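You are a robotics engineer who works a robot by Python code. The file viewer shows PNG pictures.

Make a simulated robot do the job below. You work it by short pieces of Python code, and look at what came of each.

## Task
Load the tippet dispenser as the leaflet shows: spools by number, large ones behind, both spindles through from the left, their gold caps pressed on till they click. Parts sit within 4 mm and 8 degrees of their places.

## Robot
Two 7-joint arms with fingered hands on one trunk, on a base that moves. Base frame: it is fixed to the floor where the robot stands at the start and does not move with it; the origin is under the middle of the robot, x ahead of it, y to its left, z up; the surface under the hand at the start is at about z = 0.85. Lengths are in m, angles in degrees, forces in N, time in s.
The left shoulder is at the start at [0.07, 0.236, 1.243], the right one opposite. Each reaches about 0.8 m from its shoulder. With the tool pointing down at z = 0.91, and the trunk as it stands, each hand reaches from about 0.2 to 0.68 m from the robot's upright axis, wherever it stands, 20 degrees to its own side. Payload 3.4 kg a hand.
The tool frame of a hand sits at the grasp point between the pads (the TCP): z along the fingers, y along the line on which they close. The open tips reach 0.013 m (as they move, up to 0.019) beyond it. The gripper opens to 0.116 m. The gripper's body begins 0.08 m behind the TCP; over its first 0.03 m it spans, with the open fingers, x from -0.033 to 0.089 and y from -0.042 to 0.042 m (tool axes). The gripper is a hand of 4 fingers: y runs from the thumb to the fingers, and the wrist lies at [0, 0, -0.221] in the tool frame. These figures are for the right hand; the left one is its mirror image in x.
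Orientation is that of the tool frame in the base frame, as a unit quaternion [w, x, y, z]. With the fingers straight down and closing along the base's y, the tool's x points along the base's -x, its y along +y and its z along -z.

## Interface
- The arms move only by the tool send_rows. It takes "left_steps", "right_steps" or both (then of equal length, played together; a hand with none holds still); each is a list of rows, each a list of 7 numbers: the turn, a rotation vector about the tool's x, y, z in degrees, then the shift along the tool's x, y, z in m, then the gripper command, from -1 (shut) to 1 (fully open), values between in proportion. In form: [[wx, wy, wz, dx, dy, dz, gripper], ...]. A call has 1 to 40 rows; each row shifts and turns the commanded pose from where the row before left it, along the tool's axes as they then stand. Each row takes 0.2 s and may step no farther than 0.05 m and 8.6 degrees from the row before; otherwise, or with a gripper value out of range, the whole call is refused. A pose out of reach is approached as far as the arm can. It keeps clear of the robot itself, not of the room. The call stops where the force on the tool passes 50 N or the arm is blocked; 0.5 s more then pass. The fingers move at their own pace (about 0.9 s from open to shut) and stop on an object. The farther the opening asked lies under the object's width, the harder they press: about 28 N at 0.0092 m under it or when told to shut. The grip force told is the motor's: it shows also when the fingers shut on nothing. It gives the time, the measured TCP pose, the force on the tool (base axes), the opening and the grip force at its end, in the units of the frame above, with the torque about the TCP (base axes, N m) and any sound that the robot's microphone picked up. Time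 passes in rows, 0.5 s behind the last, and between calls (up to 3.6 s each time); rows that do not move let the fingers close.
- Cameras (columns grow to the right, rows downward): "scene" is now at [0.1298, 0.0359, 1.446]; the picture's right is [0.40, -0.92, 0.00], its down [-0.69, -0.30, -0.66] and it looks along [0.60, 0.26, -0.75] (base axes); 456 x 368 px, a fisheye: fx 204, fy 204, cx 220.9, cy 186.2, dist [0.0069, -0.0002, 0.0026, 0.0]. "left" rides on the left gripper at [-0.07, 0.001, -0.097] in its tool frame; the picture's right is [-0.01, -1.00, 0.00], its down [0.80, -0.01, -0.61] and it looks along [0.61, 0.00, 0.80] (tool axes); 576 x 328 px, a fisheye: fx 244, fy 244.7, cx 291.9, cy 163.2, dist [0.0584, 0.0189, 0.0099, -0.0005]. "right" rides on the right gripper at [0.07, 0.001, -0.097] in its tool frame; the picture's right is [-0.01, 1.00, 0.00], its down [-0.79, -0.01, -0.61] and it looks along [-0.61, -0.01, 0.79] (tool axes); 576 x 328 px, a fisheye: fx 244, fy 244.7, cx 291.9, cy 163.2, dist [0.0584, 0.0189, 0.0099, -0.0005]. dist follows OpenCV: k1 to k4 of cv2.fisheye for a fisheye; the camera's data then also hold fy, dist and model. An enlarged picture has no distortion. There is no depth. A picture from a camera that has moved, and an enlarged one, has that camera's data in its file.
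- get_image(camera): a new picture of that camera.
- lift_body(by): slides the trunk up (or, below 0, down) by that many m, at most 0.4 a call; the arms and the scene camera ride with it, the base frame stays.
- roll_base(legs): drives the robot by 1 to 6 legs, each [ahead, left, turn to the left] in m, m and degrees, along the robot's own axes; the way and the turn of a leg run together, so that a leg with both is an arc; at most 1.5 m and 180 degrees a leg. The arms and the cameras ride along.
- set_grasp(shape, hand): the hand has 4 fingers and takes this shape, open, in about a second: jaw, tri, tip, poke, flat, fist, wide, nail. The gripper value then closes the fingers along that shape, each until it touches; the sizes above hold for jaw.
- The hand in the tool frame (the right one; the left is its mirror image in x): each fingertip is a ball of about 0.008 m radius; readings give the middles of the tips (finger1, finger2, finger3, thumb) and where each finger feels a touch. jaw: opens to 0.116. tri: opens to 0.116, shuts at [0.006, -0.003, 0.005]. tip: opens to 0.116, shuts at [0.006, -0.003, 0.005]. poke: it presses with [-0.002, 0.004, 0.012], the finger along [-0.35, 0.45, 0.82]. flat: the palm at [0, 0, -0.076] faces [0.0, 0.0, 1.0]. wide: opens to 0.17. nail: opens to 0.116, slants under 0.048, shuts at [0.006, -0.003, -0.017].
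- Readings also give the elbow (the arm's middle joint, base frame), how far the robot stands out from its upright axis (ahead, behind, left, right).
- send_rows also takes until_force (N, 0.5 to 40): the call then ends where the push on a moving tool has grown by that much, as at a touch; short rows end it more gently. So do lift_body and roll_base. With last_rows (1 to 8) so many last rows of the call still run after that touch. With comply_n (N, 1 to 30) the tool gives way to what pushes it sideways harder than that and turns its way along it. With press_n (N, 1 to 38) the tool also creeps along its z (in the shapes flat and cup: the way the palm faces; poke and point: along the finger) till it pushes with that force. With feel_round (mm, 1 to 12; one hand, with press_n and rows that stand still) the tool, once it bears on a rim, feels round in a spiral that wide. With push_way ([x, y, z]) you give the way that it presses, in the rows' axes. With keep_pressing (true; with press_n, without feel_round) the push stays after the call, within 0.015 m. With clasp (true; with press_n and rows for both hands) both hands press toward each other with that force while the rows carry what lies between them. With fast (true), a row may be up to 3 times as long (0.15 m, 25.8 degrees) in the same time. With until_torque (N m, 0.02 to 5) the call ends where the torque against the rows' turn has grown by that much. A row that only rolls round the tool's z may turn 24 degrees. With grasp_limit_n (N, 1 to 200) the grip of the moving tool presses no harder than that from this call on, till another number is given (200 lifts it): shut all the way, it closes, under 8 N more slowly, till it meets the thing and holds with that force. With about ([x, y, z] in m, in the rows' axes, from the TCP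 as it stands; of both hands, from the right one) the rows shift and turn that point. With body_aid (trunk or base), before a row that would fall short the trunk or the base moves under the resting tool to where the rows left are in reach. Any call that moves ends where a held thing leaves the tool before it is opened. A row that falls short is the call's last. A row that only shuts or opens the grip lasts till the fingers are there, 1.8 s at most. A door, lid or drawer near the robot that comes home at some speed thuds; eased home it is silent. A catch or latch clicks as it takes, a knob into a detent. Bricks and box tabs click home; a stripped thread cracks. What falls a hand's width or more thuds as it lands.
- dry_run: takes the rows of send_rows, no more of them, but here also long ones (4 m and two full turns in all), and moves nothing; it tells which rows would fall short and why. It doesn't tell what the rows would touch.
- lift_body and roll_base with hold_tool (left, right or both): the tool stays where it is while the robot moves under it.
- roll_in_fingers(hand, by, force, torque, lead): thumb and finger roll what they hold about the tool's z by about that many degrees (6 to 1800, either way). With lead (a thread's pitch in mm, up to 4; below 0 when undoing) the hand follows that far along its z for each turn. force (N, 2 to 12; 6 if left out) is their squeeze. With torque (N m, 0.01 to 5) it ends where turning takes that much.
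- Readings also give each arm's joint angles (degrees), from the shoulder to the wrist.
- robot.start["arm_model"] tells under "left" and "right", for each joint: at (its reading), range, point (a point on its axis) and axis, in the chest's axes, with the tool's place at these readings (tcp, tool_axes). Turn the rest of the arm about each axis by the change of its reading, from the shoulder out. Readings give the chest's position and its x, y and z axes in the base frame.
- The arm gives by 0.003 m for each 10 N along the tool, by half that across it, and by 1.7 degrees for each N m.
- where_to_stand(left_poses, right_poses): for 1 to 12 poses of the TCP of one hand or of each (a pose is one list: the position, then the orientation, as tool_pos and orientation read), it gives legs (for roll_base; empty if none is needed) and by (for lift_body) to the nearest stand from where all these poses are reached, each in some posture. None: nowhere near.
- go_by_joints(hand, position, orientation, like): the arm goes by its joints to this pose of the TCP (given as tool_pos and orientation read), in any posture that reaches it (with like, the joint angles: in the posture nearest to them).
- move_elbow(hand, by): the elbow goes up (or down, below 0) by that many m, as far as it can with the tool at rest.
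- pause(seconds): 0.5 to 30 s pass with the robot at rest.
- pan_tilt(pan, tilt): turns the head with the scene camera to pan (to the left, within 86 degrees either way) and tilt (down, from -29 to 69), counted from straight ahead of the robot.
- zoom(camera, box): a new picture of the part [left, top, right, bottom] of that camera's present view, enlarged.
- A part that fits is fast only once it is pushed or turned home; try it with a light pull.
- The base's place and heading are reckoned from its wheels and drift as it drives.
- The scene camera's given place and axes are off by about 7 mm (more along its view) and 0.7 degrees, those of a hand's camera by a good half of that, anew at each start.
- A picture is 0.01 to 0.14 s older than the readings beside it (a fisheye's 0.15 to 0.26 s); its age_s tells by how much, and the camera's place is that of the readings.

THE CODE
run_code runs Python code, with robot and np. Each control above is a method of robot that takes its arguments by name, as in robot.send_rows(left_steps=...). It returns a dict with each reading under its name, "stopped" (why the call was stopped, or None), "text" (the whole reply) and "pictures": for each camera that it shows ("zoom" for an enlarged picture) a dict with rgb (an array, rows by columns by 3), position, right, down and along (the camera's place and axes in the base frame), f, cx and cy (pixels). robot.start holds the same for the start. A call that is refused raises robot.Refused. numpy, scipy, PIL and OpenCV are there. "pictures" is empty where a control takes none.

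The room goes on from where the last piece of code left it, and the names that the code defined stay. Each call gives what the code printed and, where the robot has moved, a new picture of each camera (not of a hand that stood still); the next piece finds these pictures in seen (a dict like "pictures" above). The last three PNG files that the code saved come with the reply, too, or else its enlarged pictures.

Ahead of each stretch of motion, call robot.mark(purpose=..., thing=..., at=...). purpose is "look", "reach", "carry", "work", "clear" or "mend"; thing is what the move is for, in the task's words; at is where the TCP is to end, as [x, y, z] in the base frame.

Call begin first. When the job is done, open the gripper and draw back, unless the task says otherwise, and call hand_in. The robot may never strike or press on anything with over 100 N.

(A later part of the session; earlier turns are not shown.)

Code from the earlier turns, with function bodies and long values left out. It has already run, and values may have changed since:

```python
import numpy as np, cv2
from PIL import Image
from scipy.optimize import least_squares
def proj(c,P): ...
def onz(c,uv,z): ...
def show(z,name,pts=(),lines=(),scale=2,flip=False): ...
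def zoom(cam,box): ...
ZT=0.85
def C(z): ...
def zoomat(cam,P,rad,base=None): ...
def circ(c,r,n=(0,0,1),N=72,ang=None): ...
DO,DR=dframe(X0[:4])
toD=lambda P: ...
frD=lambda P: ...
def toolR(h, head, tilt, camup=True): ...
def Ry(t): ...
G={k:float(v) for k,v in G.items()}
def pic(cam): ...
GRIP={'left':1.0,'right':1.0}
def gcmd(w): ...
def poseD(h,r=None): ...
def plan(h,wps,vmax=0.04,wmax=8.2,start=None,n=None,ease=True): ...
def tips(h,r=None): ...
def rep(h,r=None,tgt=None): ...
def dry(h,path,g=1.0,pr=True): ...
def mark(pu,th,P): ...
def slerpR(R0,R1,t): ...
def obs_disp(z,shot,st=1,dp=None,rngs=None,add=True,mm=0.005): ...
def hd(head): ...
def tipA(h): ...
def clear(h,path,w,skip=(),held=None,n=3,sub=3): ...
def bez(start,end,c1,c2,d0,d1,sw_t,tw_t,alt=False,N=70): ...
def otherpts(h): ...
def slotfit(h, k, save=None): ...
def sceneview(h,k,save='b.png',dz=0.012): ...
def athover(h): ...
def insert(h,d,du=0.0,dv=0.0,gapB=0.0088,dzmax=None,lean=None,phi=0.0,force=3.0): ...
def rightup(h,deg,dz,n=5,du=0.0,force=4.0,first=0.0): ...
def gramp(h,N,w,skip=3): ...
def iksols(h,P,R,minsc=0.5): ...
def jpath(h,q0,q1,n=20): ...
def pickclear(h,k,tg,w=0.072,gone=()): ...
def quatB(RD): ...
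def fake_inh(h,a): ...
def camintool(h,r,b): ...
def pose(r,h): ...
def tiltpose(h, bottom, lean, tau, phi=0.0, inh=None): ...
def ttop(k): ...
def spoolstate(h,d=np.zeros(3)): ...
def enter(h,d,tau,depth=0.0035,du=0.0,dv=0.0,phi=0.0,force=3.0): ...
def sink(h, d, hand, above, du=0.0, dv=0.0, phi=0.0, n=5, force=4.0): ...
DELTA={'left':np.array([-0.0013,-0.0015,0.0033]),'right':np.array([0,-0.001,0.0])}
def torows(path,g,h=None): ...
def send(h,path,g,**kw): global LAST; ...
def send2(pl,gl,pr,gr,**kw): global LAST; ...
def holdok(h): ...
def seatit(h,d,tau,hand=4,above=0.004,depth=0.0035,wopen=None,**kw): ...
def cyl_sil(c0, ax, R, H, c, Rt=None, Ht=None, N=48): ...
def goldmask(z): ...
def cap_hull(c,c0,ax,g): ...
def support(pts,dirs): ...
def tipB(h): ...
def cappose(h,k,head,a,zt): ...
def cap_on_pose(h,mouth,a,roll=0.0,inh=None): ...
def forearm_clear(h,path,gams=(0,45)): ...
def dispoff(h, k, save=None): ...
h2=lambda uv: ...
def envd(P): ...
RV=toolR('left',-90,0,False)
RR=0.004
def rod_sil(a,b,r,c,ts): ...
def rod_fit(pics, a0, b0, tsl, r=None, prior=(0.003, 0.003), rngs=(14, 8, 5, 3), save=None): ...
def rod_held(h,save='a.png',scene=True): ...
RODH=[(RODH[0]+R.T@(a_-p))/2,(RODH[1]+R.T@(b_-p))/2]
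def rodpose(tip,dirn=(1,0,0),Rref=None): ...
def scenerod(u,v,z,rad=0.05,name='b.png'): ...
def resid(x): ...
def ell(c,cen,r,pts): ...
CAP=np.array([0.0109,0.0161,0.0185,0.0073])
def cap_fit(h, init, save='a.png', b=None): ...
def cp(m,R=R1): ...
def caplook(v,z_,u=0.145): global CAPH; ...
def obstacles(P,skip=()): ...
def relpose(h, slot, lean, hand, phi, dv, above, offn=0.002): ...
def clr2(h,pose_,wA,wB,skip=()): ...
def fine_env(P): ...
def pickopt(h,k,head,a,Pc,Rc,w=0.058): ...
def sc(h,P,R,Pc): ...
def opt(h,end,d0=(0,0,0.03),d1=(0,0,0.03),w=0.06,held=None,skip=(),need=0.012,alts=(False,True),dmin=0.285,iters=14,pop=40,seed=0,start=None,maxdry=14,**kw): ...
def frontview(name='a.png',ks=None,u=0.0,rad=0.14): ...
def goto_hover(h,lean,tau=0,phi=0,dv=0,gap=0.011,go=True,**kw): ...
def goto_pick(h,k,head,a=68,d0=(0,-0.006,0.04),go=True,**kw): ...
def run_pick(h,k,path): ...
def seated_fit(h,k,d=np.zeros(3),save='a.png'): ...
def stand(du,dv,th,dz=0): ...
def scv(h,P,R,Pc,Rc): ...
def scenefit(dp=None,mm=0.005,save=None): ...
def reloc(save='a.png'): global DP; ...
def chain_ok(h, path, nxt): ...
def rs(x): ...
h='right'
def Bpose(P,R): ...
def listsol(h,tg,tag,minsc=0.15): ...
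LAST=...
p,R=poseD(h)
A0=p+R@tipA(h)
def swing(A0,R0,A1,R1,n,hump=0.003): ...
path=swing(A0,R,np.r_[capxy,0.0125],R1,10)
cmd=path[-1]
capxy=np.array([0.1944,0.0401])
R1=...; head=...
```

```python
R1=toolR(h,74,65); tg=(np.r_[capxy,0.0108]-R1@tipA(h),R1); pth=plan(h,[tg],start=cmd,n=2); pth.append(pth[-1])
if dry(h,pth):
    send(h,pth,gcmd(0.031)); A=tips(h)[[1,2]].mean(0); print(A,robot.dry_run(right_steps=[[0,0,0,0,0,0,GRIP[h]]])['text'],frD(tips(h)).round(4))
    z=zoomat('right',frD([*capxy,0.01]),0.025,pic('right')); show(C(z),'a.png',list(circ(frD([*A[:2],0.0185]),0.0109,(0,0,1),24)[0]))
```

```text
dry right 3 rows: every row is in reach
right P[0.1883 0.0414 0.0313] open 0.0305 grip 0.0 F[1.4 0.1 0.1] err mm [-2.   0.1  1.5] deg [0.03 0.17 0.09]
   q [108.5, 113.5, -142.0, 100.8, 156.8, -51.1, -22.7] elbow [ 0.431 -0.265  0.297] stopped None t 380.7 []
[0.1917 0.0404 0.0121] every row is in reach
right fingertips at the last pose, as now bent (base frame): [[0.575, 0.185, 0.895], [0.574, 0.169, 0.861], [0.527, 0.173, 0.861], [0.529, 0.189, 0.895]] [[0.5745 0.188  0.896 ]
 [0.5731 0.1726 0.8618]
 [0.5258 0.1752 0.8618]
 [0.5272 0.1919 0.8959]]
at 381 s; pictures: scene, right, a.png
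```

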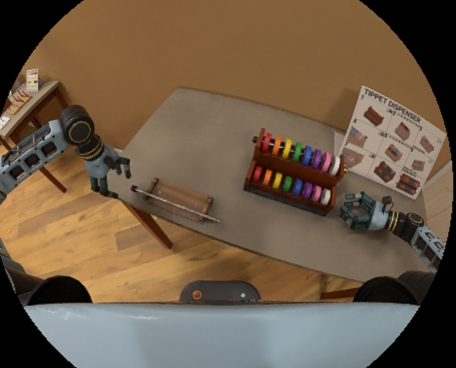

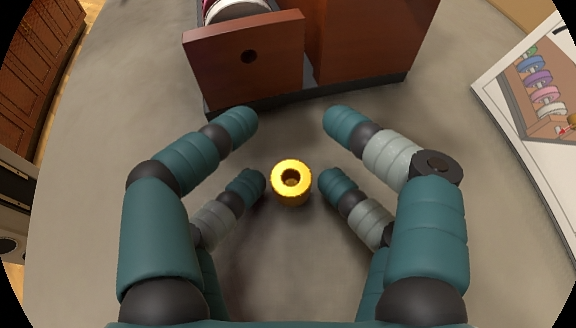

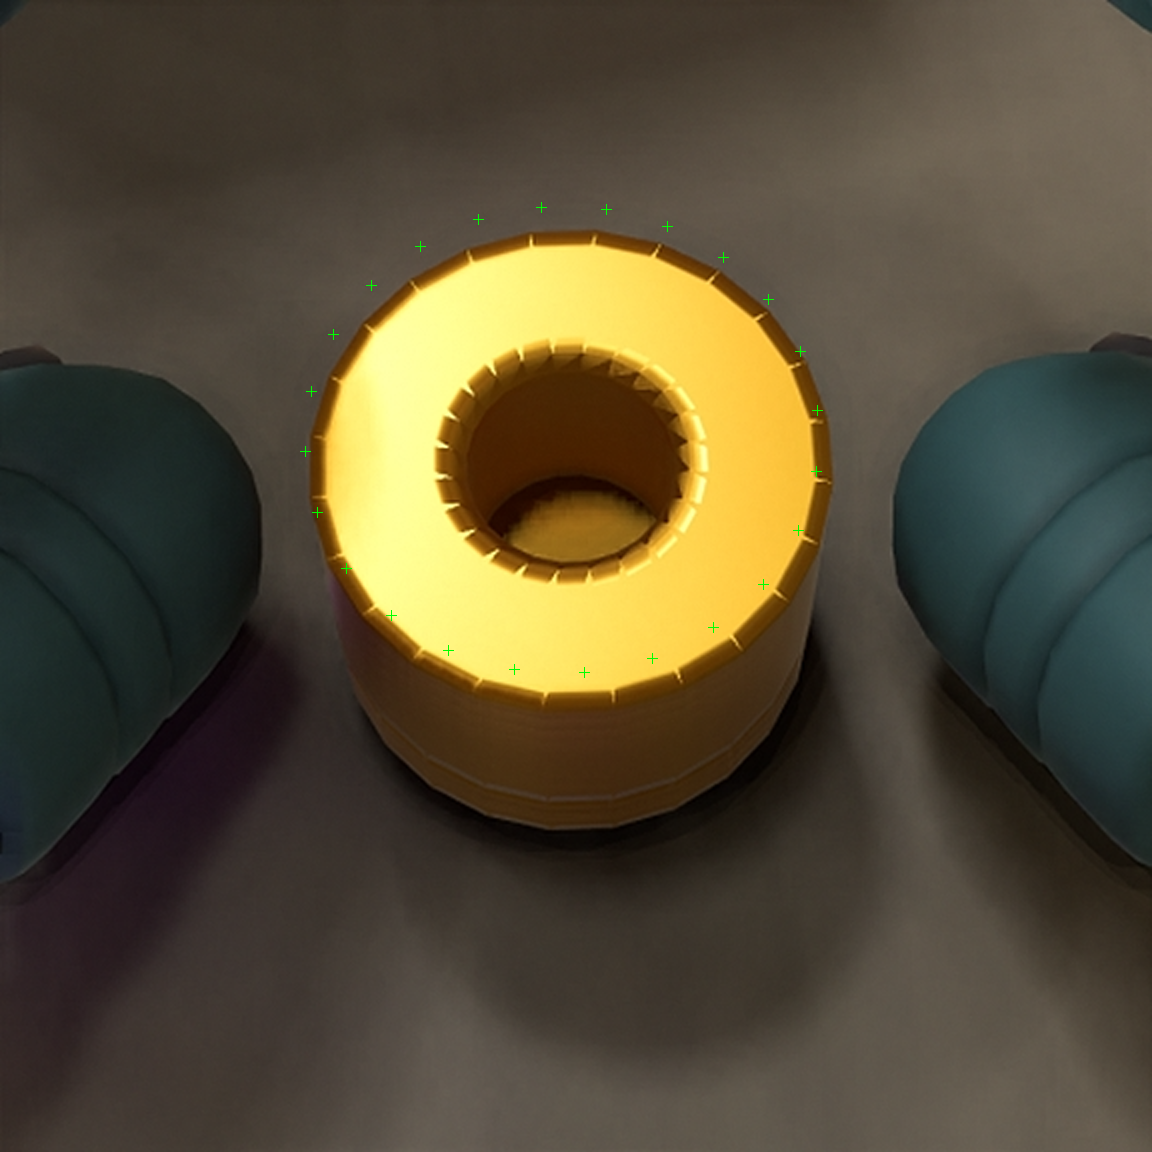

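```python
p,R=poseD(h); p1=p-0.0007*hd(74)
send(h,[(p,R),(p1,R),(p1,R),(p1,R)],[gcmd(0.025),gcmd(0.0155),gcmd(0.0155)])
t=LAST.get('right_touch'); p,R=poseD(h); A0=p+R@tipA(h)
z=zoomat('right',frD(A0),0.025,pic('right')); show(C(z),'a.png',list(circ(frD([*A0[:2],0.0185]),0.0109,(0,0,1),24)[0]))
if t and t[1] and t[2]:
    RL2=toolR(h,90,-2.5); path=swing(A0+[0,0,0.002],R,np.array([0.196,0.040,0.0165]),RL2,10,hump=0.002); path=[(p,R)]+path[1:]+[path[-1]]
    if dry(h,path):
        send(h,path,GRIP[h]); p,R=poseD(h); print(tips(h))
        z=zoomat('right',frD(p+R@tipA(h)),0.025,pic('right')); show(C(z),'b.png')
        z=zoomat('scene',frD(p+R@tipA(h)),0.04,pic('scene')); show(C(z),'c.png')
```

```text
right P[0.1912 0.0417 0.0319] open 0.0152 grip 0.0 F[0.1 0.2 0. ] err mm [2.2 0.4 0.6] deg [ 0.1  -0.04  0.09]
   q [108.2, 113.7, -141.7, 100.8, 156.8, -51.3, -22.7] elbow [ 0.425 -0.268  0.293] stopped None t 382.2 []
at 382 s; pictures: scene, right, a.png
```

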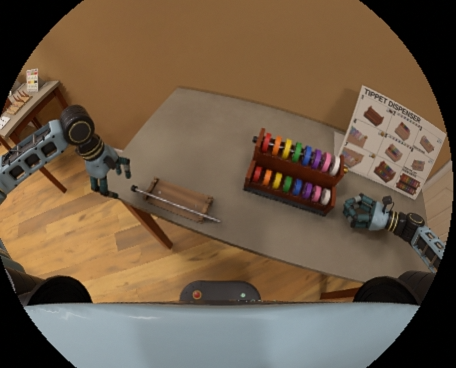

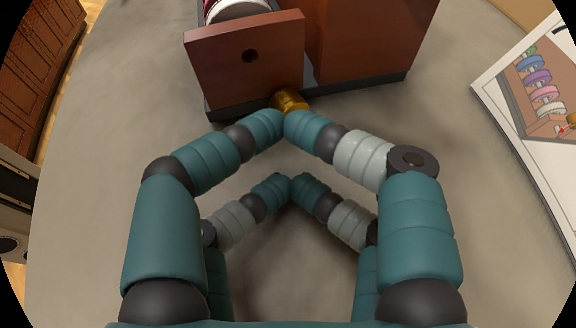

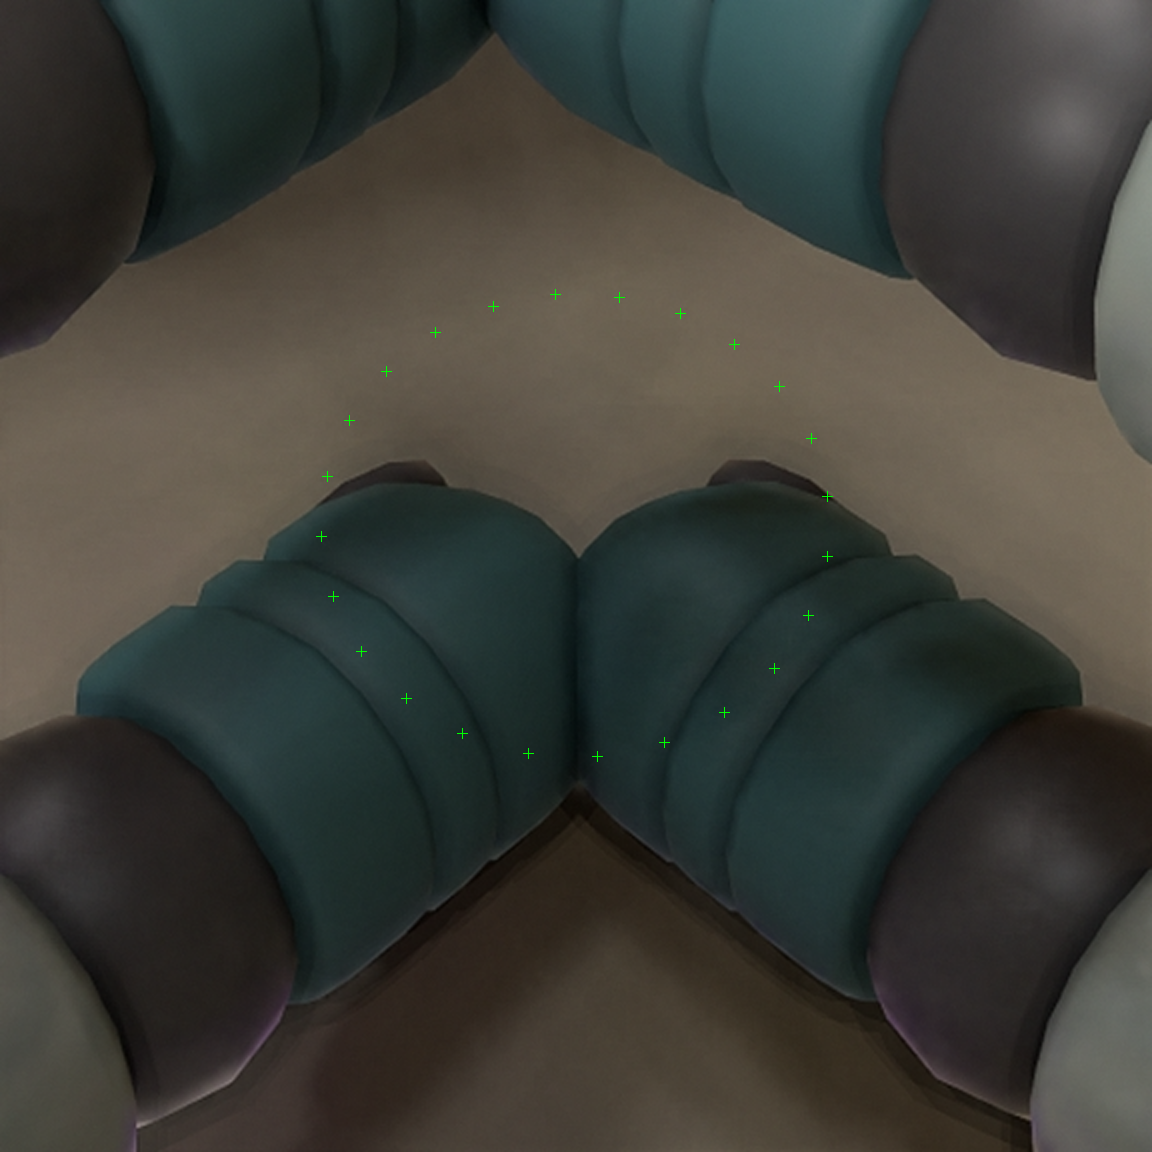

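```python
print(LAST['right_fingertips'])
LAST=robot.pause(seconds=1.0); rep('right'); print(LAST['right_fingertips'])
b=pic('right'); z=zoom('right',[250,65,330,145]); z['cam']='right'; z['rgb']=np.clip((z['rgb']/255.)**0.75*255,0,255).astype(np.uint8); Image.fromarray(z['rgb']).resize((900,900),Image.BICUBIC).save('a.png'); ZC=z
zs=zoomat('scene',frD([0.16,0.05,0.01]),0.05,pic('scene')); show(C(zs),'b.png')
```

```text
[[0.0195, 0.01, 0.0025], [-0.0188, 0.01, 0.0018], [-0.0189, -0.0108, 0.0035], [0.0191, -0.0128, 0.0041]]
right P[0.1913 0.0416 0.0318] open 0.0157 grip 0.2 F[1.1 0.1 0. ]
   q [108.2, 113.7, -141.7, 100.8, 156.8, -51.3, -22.7] elbow [ 0.425 -0.268  0.293] stopped None t 383.3 []
[[0.0191, 0.0161, 0.0044], [-0.0192, 0.0148, 0.0035], [-0.0184, -0.0155, 0.004], [0.0185, -0.0168, 0.0049]]
at 383 s; pictures: scene, a.png, b.png
```

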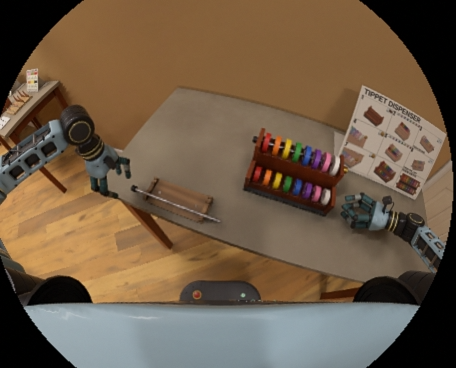

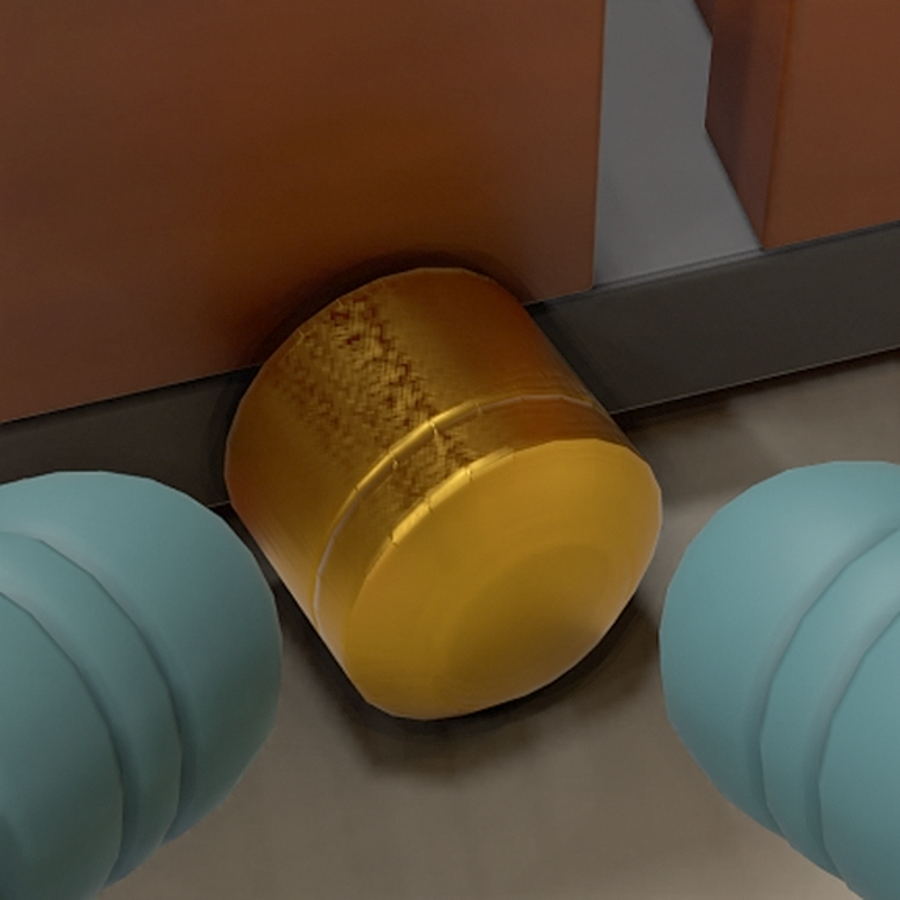

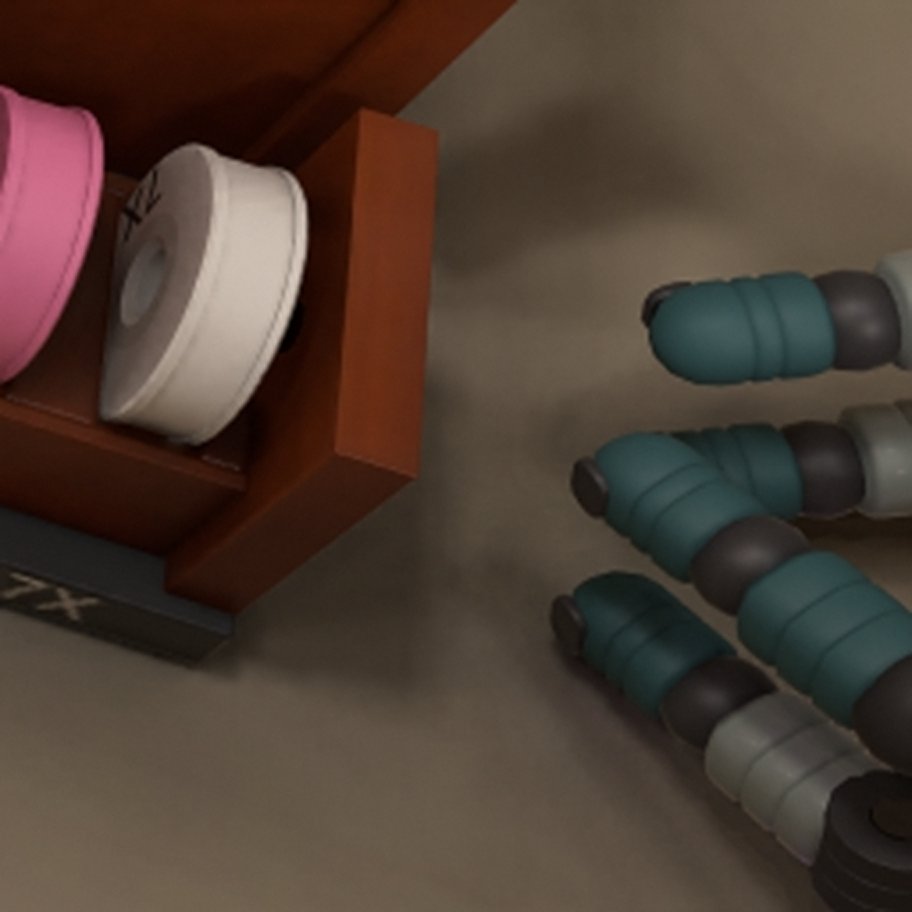

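```python
c=C(ZC); s_=ZC['rgb'].shape[0]/900
def ell2(c,cen,r,ax,pts):
    P=proj(c,circ(frD(cen),r,DR@ax,360)[0]); D=np.linalg.norm(P[None]-pts[:,None],axis=-1); i=D.argmin(1); m=P.mean(0)
    return D.min(1)*np.sign(np.linalg.norm(pts-m,axis=1)-np.linalg.norm(P[i]-m,axis=1))
mouth=np.array([(224,470),(232,422),(258,372),(298,327),(345,294),(385,275),(425,267),(465,269),(495,281)])*s_
band=np.array([(316,610),(320,560),(345,508),(385,460),(432,422),(480,402),(530,396),(572,399)])*s_
sh=np.array([(345,660),(355,605),(392,542),(432,502),(470,472),(515,450),(570,438),(620,445),(652,470)])*s_
def rs(x):
    ax=np.array([np.cos(x[2]),np.sin(x[2]),0]); m=np.array([x[0],x[1],0.0109+x[3]])
    return np.r_[ell2(c,m+0.0003*ax,0.0109,ax,mouth),ell2(c,m+0.0122*ax,0.0109,ax,band),ell2(c,m+0.0161*ax,0.0109,ax,sh),x[3]/0.001]
o=least_squares(rs,[0.134,0.053,0.2,0],x_scale=[0.001,0.001,0.05,0.001],jac='3-point',loss='soft_l1'); print(o.x,np.degrees(o.x[2]),np.abs(o.fun).mean())
print([toD(onz(c,np.array(q)*s_,ZT+0.012)).round(4) for q in ((10,421),(240,368),(590,290),(765,249),(890,224))])
```

```text
[ 0.1339  0.0526  0.2295 -0.0016] 13.148647924949055 1.3411824238792875
[array([0.1312, 0.0299, 0.012 ]), array([0.1311, 0.0447, 0.012 ]), array([0.1311, 0.0678, 0.012 ]), array([0.1309, 0.0797, 0.012 ]), array([0.1312, 0.0882, 0.012 ])]
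at 383 s; pictures: none, as the robot has not moved
```

```python
RF=toolR(h,91,1,True); p,R=poseD(h); A0=p+R@tipA(h)
pre=Bpose([0.168,0.0552,0.016],RF); path=swing(A0,R,pre[0]+RF@tipA(h),RF,10,hump=0.004); path.append(path[-1])
fin=Bpose([0.1455,0.0552,0.0095],RF); print(clear(h,path,0.034),clear(h,[fin],0.034,n=4))
if dry(h,path+[fin]):
    mark('mend','gold cap for the front spindle, picking it up again',fin[0]); send(h,path,gcmd(0.035))
    print(tips(h)); b=pic('right')
    z=zoomat('right',frD([0.143,0.055,0.011]),0.025,b); ZC=z; z['rgb']=np.clip((z['rgb']/255.)**0.75*255,0,255).astype(np.uint8)
    ax=np.array([np.cos(0.2295),np.sin(0.2295),0]); m_=np.array([0.134,0.0526,0.0109])
    show(C(z),'a.png',[q for hh in (0,0.0161) for q in circ(frD(m_+hh*ax),0.0109,DR@ax,24)[0]])
    zd=zoomat('right',frD([0.12,0.045,0.06]),0.06,b); print(obs_disp(zd,'x',add=False)[:3])
```

```text
[(5.4, 'table', 'row 1', 'pt 0'), (10.6, 'disp', 'row 10', 'pt 55'), (13.0, 'ends', 'row 10', 'pt 38')] [(0.2, 'disp', 'row 1', 'pt 50'), (1.5, 'table', 'row 1', 'pt 0'), (8.2, 'ends', 'row 1', 'pt 50'), (20.2, 'L7', 'row 1', 'pt 50')]
dry right 12 rows: every row is in reach
right P[0.186  0.0534 0.0171] open 0.0349 grip 0.0 F[ 0.  -0.4 -0.5] err mm [-1.1 -2.1 -3. ] deg [-0.06  0.09 -0.26]
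   q [81.8, 88.3, -101.1, 117.7, 81.2, -72.1, 50.2] elbow [ 0.396 -0.15   0.335] stopped None t 385.8 []
[[0.1661 0.078  0.0129]
 [0.2042 0.0783 0.0123]
 [0.2053 0.0293 0.0129]
 [0.1671 0.0269 0.0129]]
(array([-0.0023,  0.0008, -0.0014, -0.0002,  0.001 ,  0.0006]), np.float64(0.16436383307933033), 29)
at 386 s; pictures: scene, right, a.png
```

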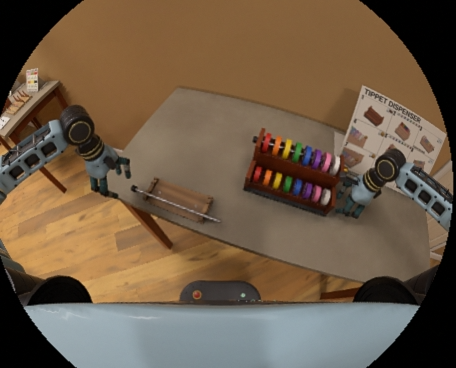

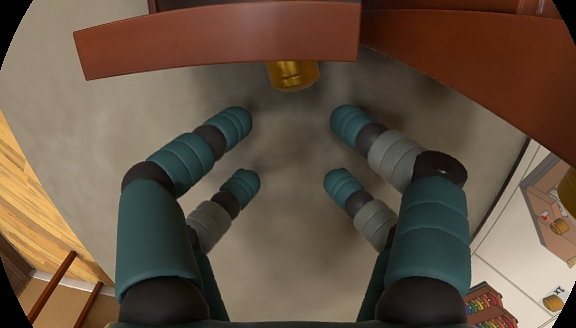

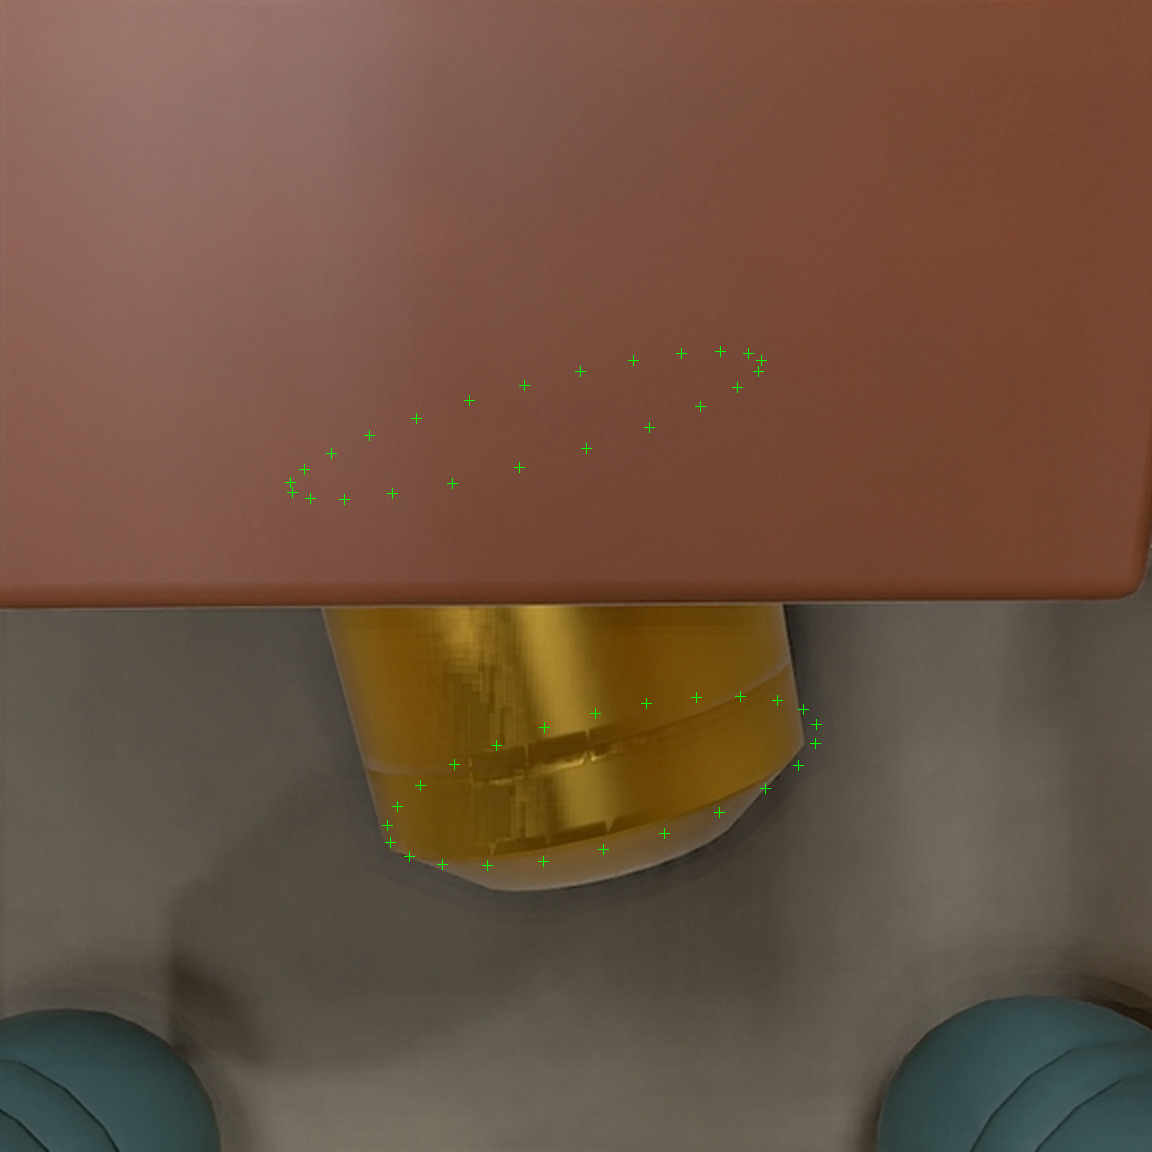

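```python
RF3=toolR(h,91.5,3,True); p,R=poseD(h); B0=p+R@tipB(h)
path=[(p,R),Bpose([0.162,0.0547,0.0135],RF3)]+[Bpose([0.161,0.0547,0.0135-0.0015*i],RF3) for i in range(1,6)]
send(h,path,GRIP[h],until_force=2.0); print(tips(h))
```

```text
right P[0.181  0.0577 0.0134] open 0.0350 grip 0.0 F[ 0.2  0.4 -0.3] err mm [0.8 2.5 3.9] deg [-0.03 -0.24  0.21]
   q [81.2, 87.8, -101.0, 116.8, 82.3, -70.3, 48.6] elbow [ 0.398 -0.149  0.332] stopped stopped in row 6 (right hand): the force on the tool changed by as much as was asked; the commanded pose now lies on the row's line, as far along as the tool got t 387.6 []
[[0.1605 0.0819 0.0098]
 [0.1986 0.0828 0.008 ]
 [0.2005 0.0339 0.0086]
 [0.1623 0.0308 0.0098]]
at 388 s; pictures: scene, right
```

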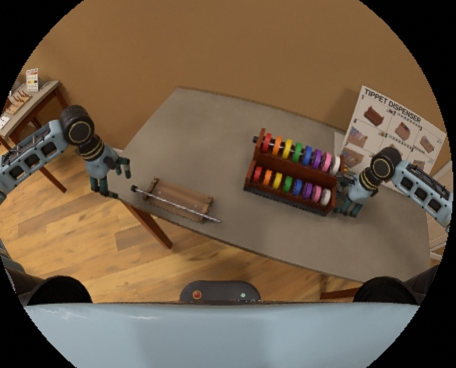

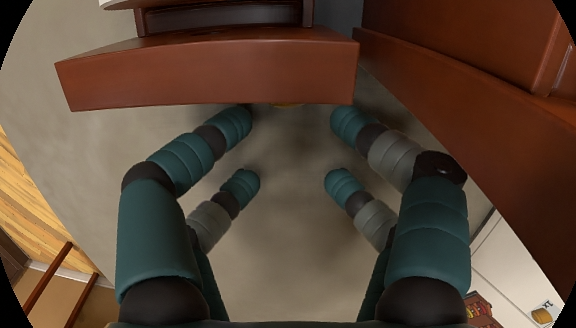

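```python
p,R=poseD(h); Bm=tips(h)[[0,3]].mean(0); dp=np.array([0.1455,0.0549,Bm[2]+0.0007])-Bm; print(dp)
send(h,[(p,R),(p+dp*[0.25,0.7,1],R),(p+dp*[0.55,1,1],R),(p+dp*[0.85,1,1],R),(p+dp,R),(p+dp,R)],gcmd(0.033),until_force=3); print(tips(h))
if not LAST['stopped']:
    p=poseD(h); send(h,[p,p,p,p],[gcmd(0.026),-1,-1],grasp_limit_n=5)
    t=LAST.get('right_touch'); print(tips(h))
    if t and t[0] and t[3]:
        p,R=poseD(h); send(h,[(p,R),(p+[0.005,-0.001,0.0003],R),(p+[0.016,-0.006,0.0003],R),(p+[0.028,-0.014,0.0003],R),(p+[0.035,-0.019,0.0003],R),(p+[0.035,-0.019,0.0003],R)],-1.0)
Bm=tips(h)[[0,3]].mean(0); z=zoomat('right',frD(Bm),0.025,pic('right')); z['rgb']=np.clip((z['rgb']/255.)**0.75*255,0,255).astype(np.uint8); ZC=z
show(C(z),'a.png',[q for hh in (-0.011,0.0051) for q in circ(frD(np.r_[Bm[:2],0.0109]+[hh,0,0]),0.0109,DR@[1,0,0],24)[0]])
```

```text
[-0.0159 -0.0015  0.0007]
right P[0.1657 0.0535 0.0127] open 0.0322 grip 0.1 F[ 0.7 -0.1 -1. ] err mm [ 0.6 -2.7 -1.4] deg [ 0.   -0.07 -0.06]
   q [80.9, 85.5, -100.7, 117.4, 81.6, -70.6, 51.6] elbow [ 0.391 -0.138  0.329] stopped None t 389.2 [('right_touch', [None, [-0.0234, 0.0259, 0.0141], None, None])]
[[0.1461 0.0774 0.0087]
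 [0.1836 0.0784 0.0064]
 [0.1854 0.0298 0.0071]
 [0.1474 0.0281 0.0087]]
right P[0.1656 0.0536 0.0125] open 0.0213 grip 4.9 F[-0.3  0.5  0.9] err mm [-0.1  0.  -0.2] deg [-0.04  0.04  0.  ]
   q [80.8, 85.5, -100.7, 117.3, 81.6, -70.5, 51.5] elbow [ 0.391 -0.138  0.329] stopped None t 390.6 [('right_touch', [[0.0183, 0.0103, 0.0037], None, None, [0.0194, -0.0121, 0.0032]])]
[[0.1459 0.0689 0.0088]
 [0.1841 0.0654 0.0095]
 [0.1848 0.0429 0.0097]
 [0.1464 0.035  0.0094]]
right P[0.1989 0.0362 0.013 ] open 0.0210 grip 4.9 F[-0.2  0.4  0.3] err mm [-1.7  1.6  0.2] deg [0.13 0.09 0.2 ]
   q [79.6, 93.4, -100.6, 120.6, 81.4, -69.5, 46.9] elbow [ 0.412 -0.172  0.339] stopped None t 391.8 [('right_touch', [[0.0175, 0.0098, 0.0047], None, None, [0.0181, -0.0117, 0.0032]])]
at 392 s; pictures: scene, right, a.png
```

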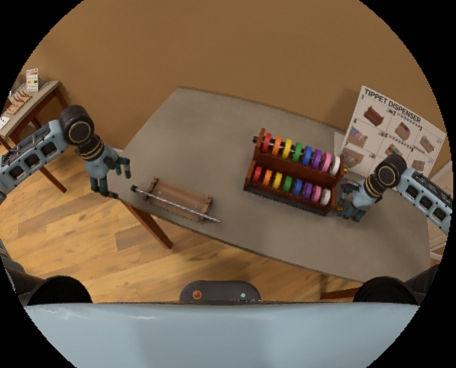

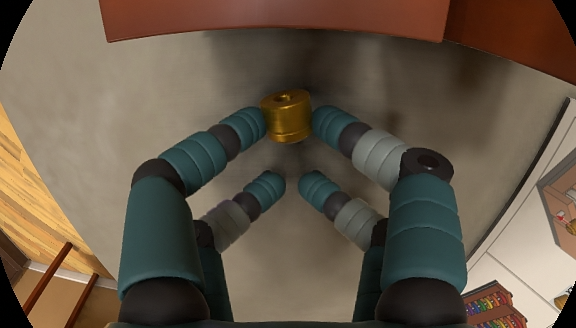

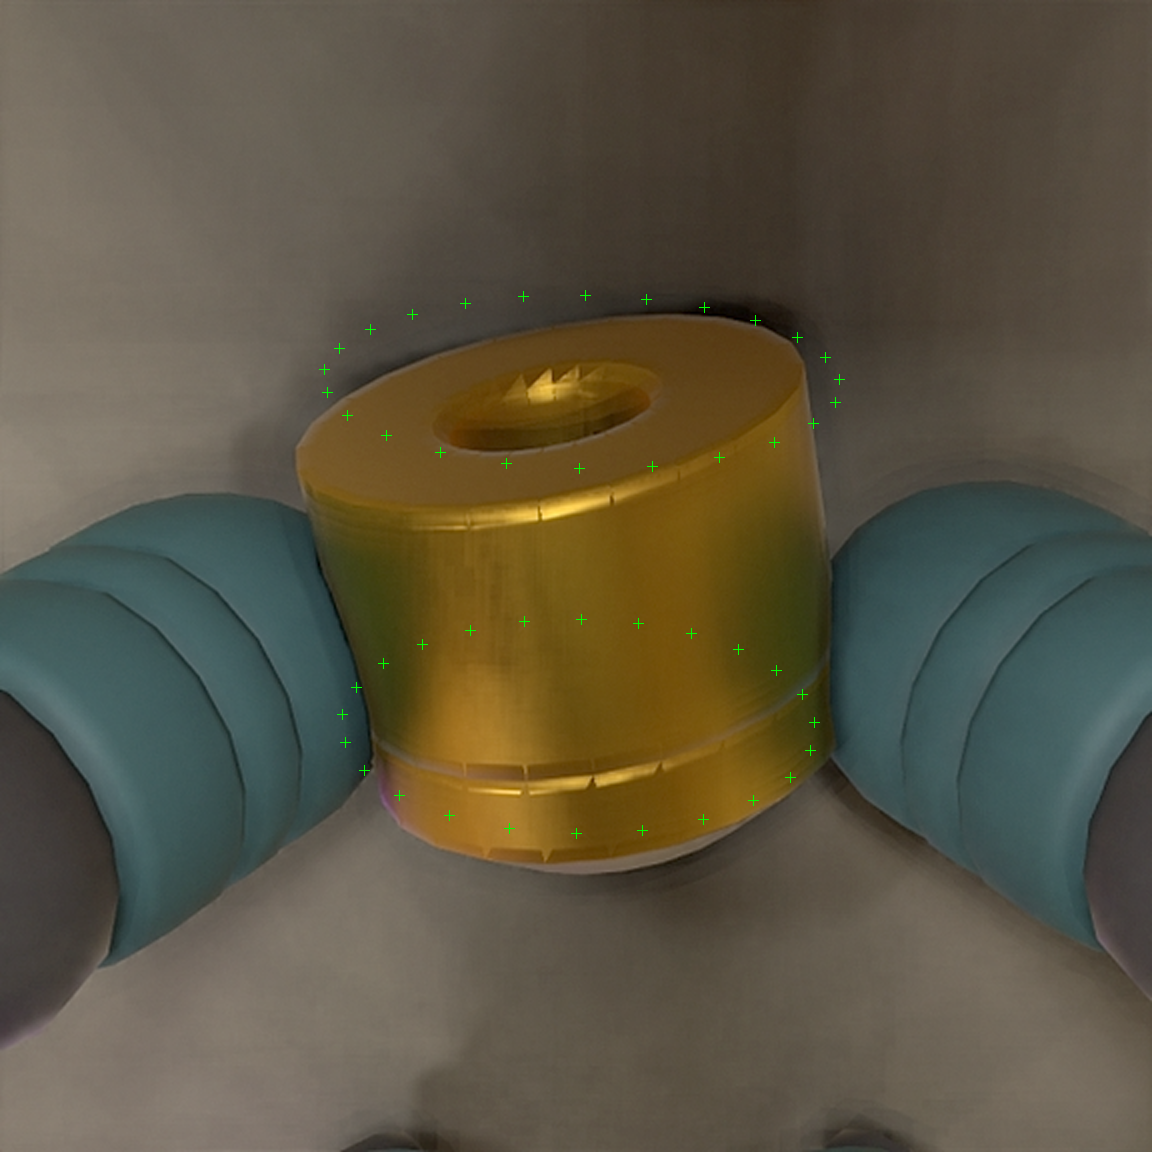

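```python
bs=pic('scene'); bl=pic('left'); br=pic('right')
Image.fromarray(bs['rgb']).resize((1140,920),Image.BICUBIC).save('a.png')
Image.fromarray(bl['rgb']).resize((1152,656),Image.BICUBIC).save('b.png')
Image.fromarray(br['rgb']).resize((1152,656),Image.BICUBIC).save('c.png')
rep('left'); rep('right'); print(DELTA, RODH, RR, CAP)
```

```text
left P[-0.4557 -0.1486  0.0846] open 0.0517 grip 0.1 F[ 0.2 -0.1  0.5]
   q [89.0, 74.1, -95.7, 120.3, 86.5, -84.1, -153.8] elbow [-0.563 -0.434  0.34 ] stopped None t 391.8 [('right_touch', [[0.0175, 0.0098, 0.0047], None, None, [0.0181, -0.0117, 0.0032]])]
right P[0.1989 0.0362 0.013 ] open 0.0210 grip 4.9 F[-0.2  0.4  0.3]
   q [79.6, 93.4, -100.6, 120.6, 81.4, -69.5, 46.9] elbow [ 0.412 -0.172  0.339] stopped None t 391.8 [('right_touch', [[0.0175, 0.0098, 0.0047], None, None, [0.0181, -0.0117, 0.0032]])]
{'left': array([-0.0013, -0.0015,  0.0033]), 'right': array([ 0.   , -0.001,  0.   ])} [array([-0.0863,  0.0013,  0.0043]), array([0.1912, 0.0015, 0.0042])] 0.004 [0.0109 0.0161 0.0185 0.0073]
at 392 s; pictures: a.png, b.png, c.png
```

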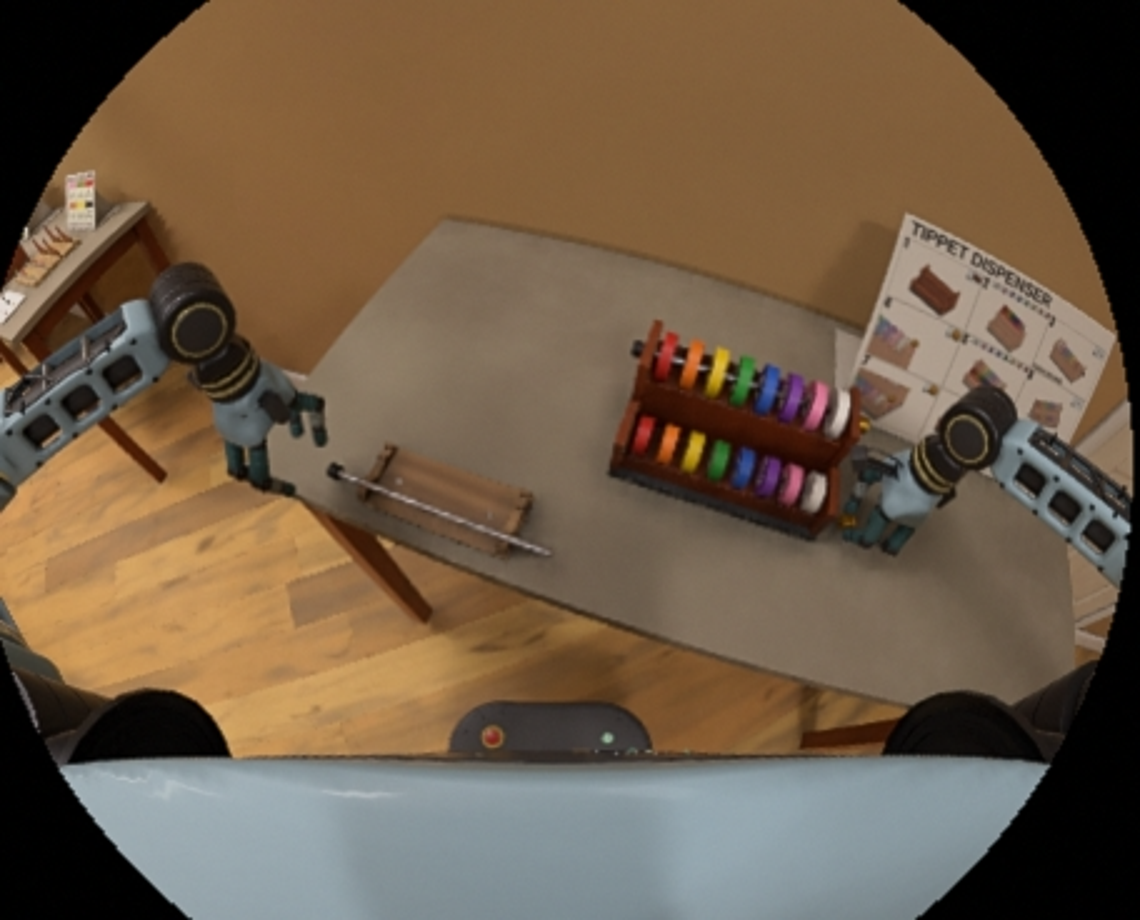

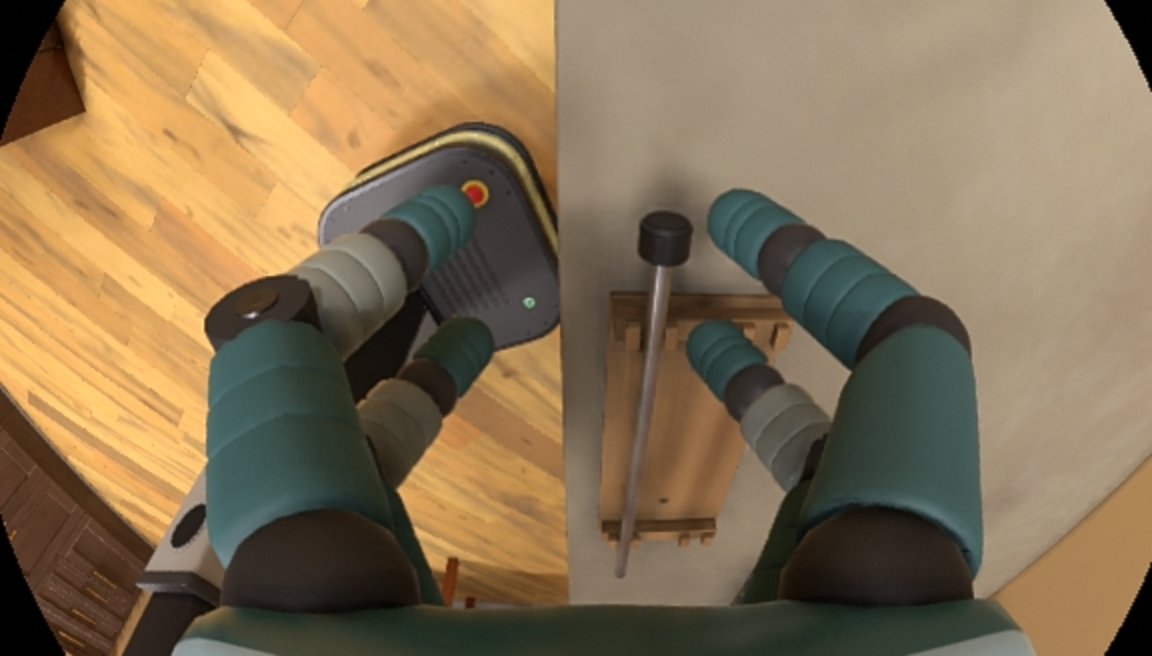

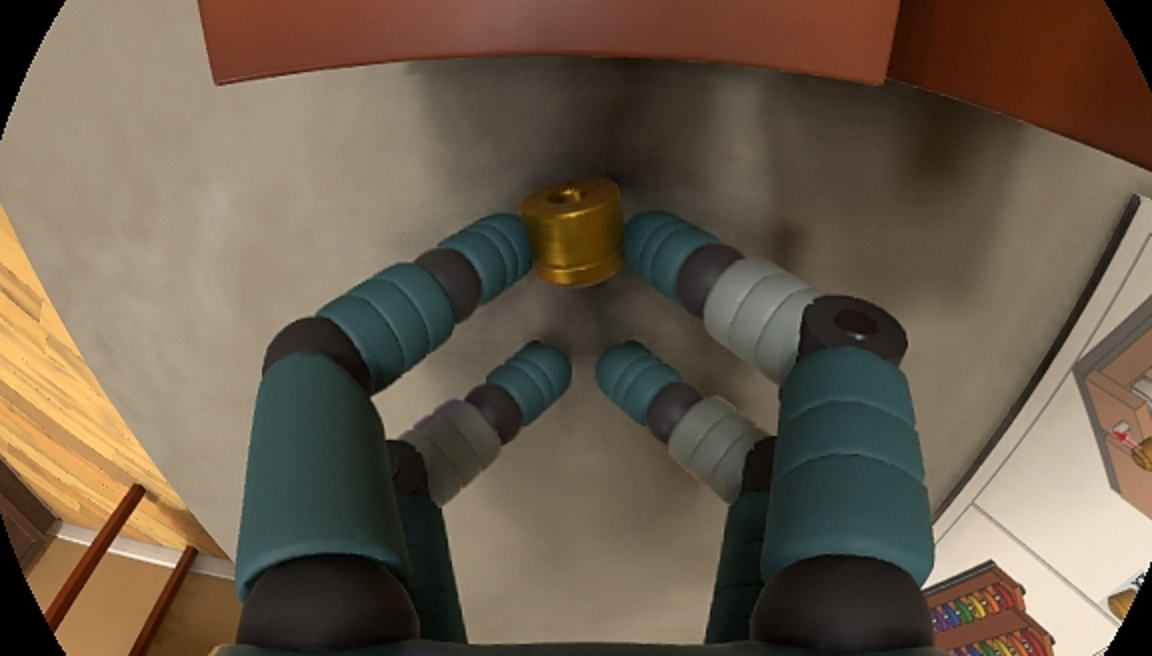

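```python
a0=np.array([-0.4314,-0.1218,0.0185]); b0=a0+[0.2775,0,0]
z1=zoomat('left',frD(a0+[0.03,0,0]),0.035,bl); z2=zoomat('left',frD(a0+[0.2,0,0]),0.07,bl); z3=zoomat('scene',frD(a0+[0.14,0,0]),0.15,bs)
ra,rb=rod_fit([z1,z2,z3],a0,b0,[np.linspace(0.02,0.2,14),np.linspace(0.3,0.98,24),np.linspace(0.04,0.97,24)],r=0.004,prior=(0.003,0.001),save='a.png')
# clearance along the front feed
tipF=np.array([-0.1415,G['vf'],G['zf']]); P0,R0_=rodpose(tipF); print(P0,R0_)
for u in (-0.33,-0.25,-0.2,-0.175,-0.164):
    print(u, clear('left',[(np.array([u,P0[1],P0[2]]),RV)],0.008,skip=('front',)), clear('left',[(np.array([u,P0[1],P0[2]]),RV)],0.036,skip=('front',)))
for u in (-0.333,-0.25,-0.164):
    listsol('left',(np.array([u,P0[1],P0[2]]),RV),str(u))
```

```text
rod [-0.4314 -0.1199  0.019 ] [-0.1539 -0.1205  0.0189] r 4.00 e 0.29 n 95
[-0.3327  0.0365  0.0541] [[ 1.      0.0006 -0.0004]
 [ 0.0006 -1.     -0.    ]
 [-0.0004 -0.     -1.    ]]
-0.33 [(42.3, 'table', 'row 1', 'pt 0'), (78.0, 'rest', 'row 1', 'pt 12'), (155.4, 'disp', 'row 1', 'pt 57')] [(42.3, 'table', 'row 1', 'pt 0'), (67.8, 'rest', 'row 1', 'pt 10'), (155.4, 'disp', 'row 1', 'pt 57')]
-0.25 [(42.3, 'table', 'row 1', 'pt 0'), (73.5, 'rest', 'row 1', 'pt 32'), (81.2, 'ends', 'row 1', 'pt 26')] [(42.3, 'table', 'row 1', 'pt 0'), (63.3, 'rest', 'row 1', 'pt 30'), (79.7, 'ends', 'row 1', 'pt 26')]
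-0.2 [(36.3, 'ends', 'row 1', 'pt 26'), (38.2, 'disp', 'row 1', 'pt 27'), (42.3, 'table', 'row 1', 'pt 0')] [(33.2, 'ends', 'row 1', 'pt 26'), (38.0, 'disp', 'row 1', 'pt 27'), (42.3, 'table', 'row 1', 'pt 0')]
-0.175 [(13.5, 'disp', 'row 1', 'pt 27'), (20.3, 'ends', 'row 1', 'pt 26'), (34.5, 'L0', 'row 1', 'pt 26')] [(13.0, 'disp', 'row 1', 'pt 27'), (15.5, 'ends', 'row 1', 'pt 26'), (33.7, 'L0', 'row 1', 'pt 26')]
-0.164 [(2.7, 'disp', 'row 1', 'pt 26'), (17.7, 'ends', 'row 1', 'pt 26'), (23.8, 'L0', 'row 1', 'pt 26')] [(2.1, 'disp', 'row 1', 'pt 27'), (12.4, 'ends', 'row 1', 'pt 26'), (22.7, 'L0', 'row 1', 'pt 26')]
-0.333
    1 [([50, 12, -39, 77, -141, 111, 16], 0.19), ([82, 27, -91, 77, -96, 84, 31], 0.31), ([114, 11, -142, 77, -50, 55, 21], 0.43)]
    -1 [([50, 12, -39, 77, 39, -111, -164], 0.19), ([82, 27, -91, 77, 84, -84, -149], 0.31), ([114, 11, -142, 77, 130, -55, -159], 0.43)]
-0.25
    1 [([50, 4, -45, 78, -142, 112, 26], 0.18), ([85, 17, -95, 78, -94, 83, 41], 0.32), ([116, -1, -143, 78, -42, 52, 28], 0.44)]
    -1 [([50, 4, -45, 78, 38, -112, -154], 0.18), ([85, 17, -95, 78, 86, -83, -139], 0.32), ([116, -1, -143, 78, 138, -52, -152], 0.44)]
-0.164
    1 [([49, -8, -46, 73, -149, 112, 31], 0.18), ([86, 4, -97, 73, -92, 82, 49], 0.32), ([117, -14, -143, 73, -34, 52, 33], 0.44)]
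    -1 [([49, -8, -46, 73, 31, -112, -149], 0.18), ([86, 4, -97, 73, 88, -82, -131], 0.32), ([117, -14, -143, 73, 146, -52, -147], 0.44)]
at 392 s; pictures: a.png
```

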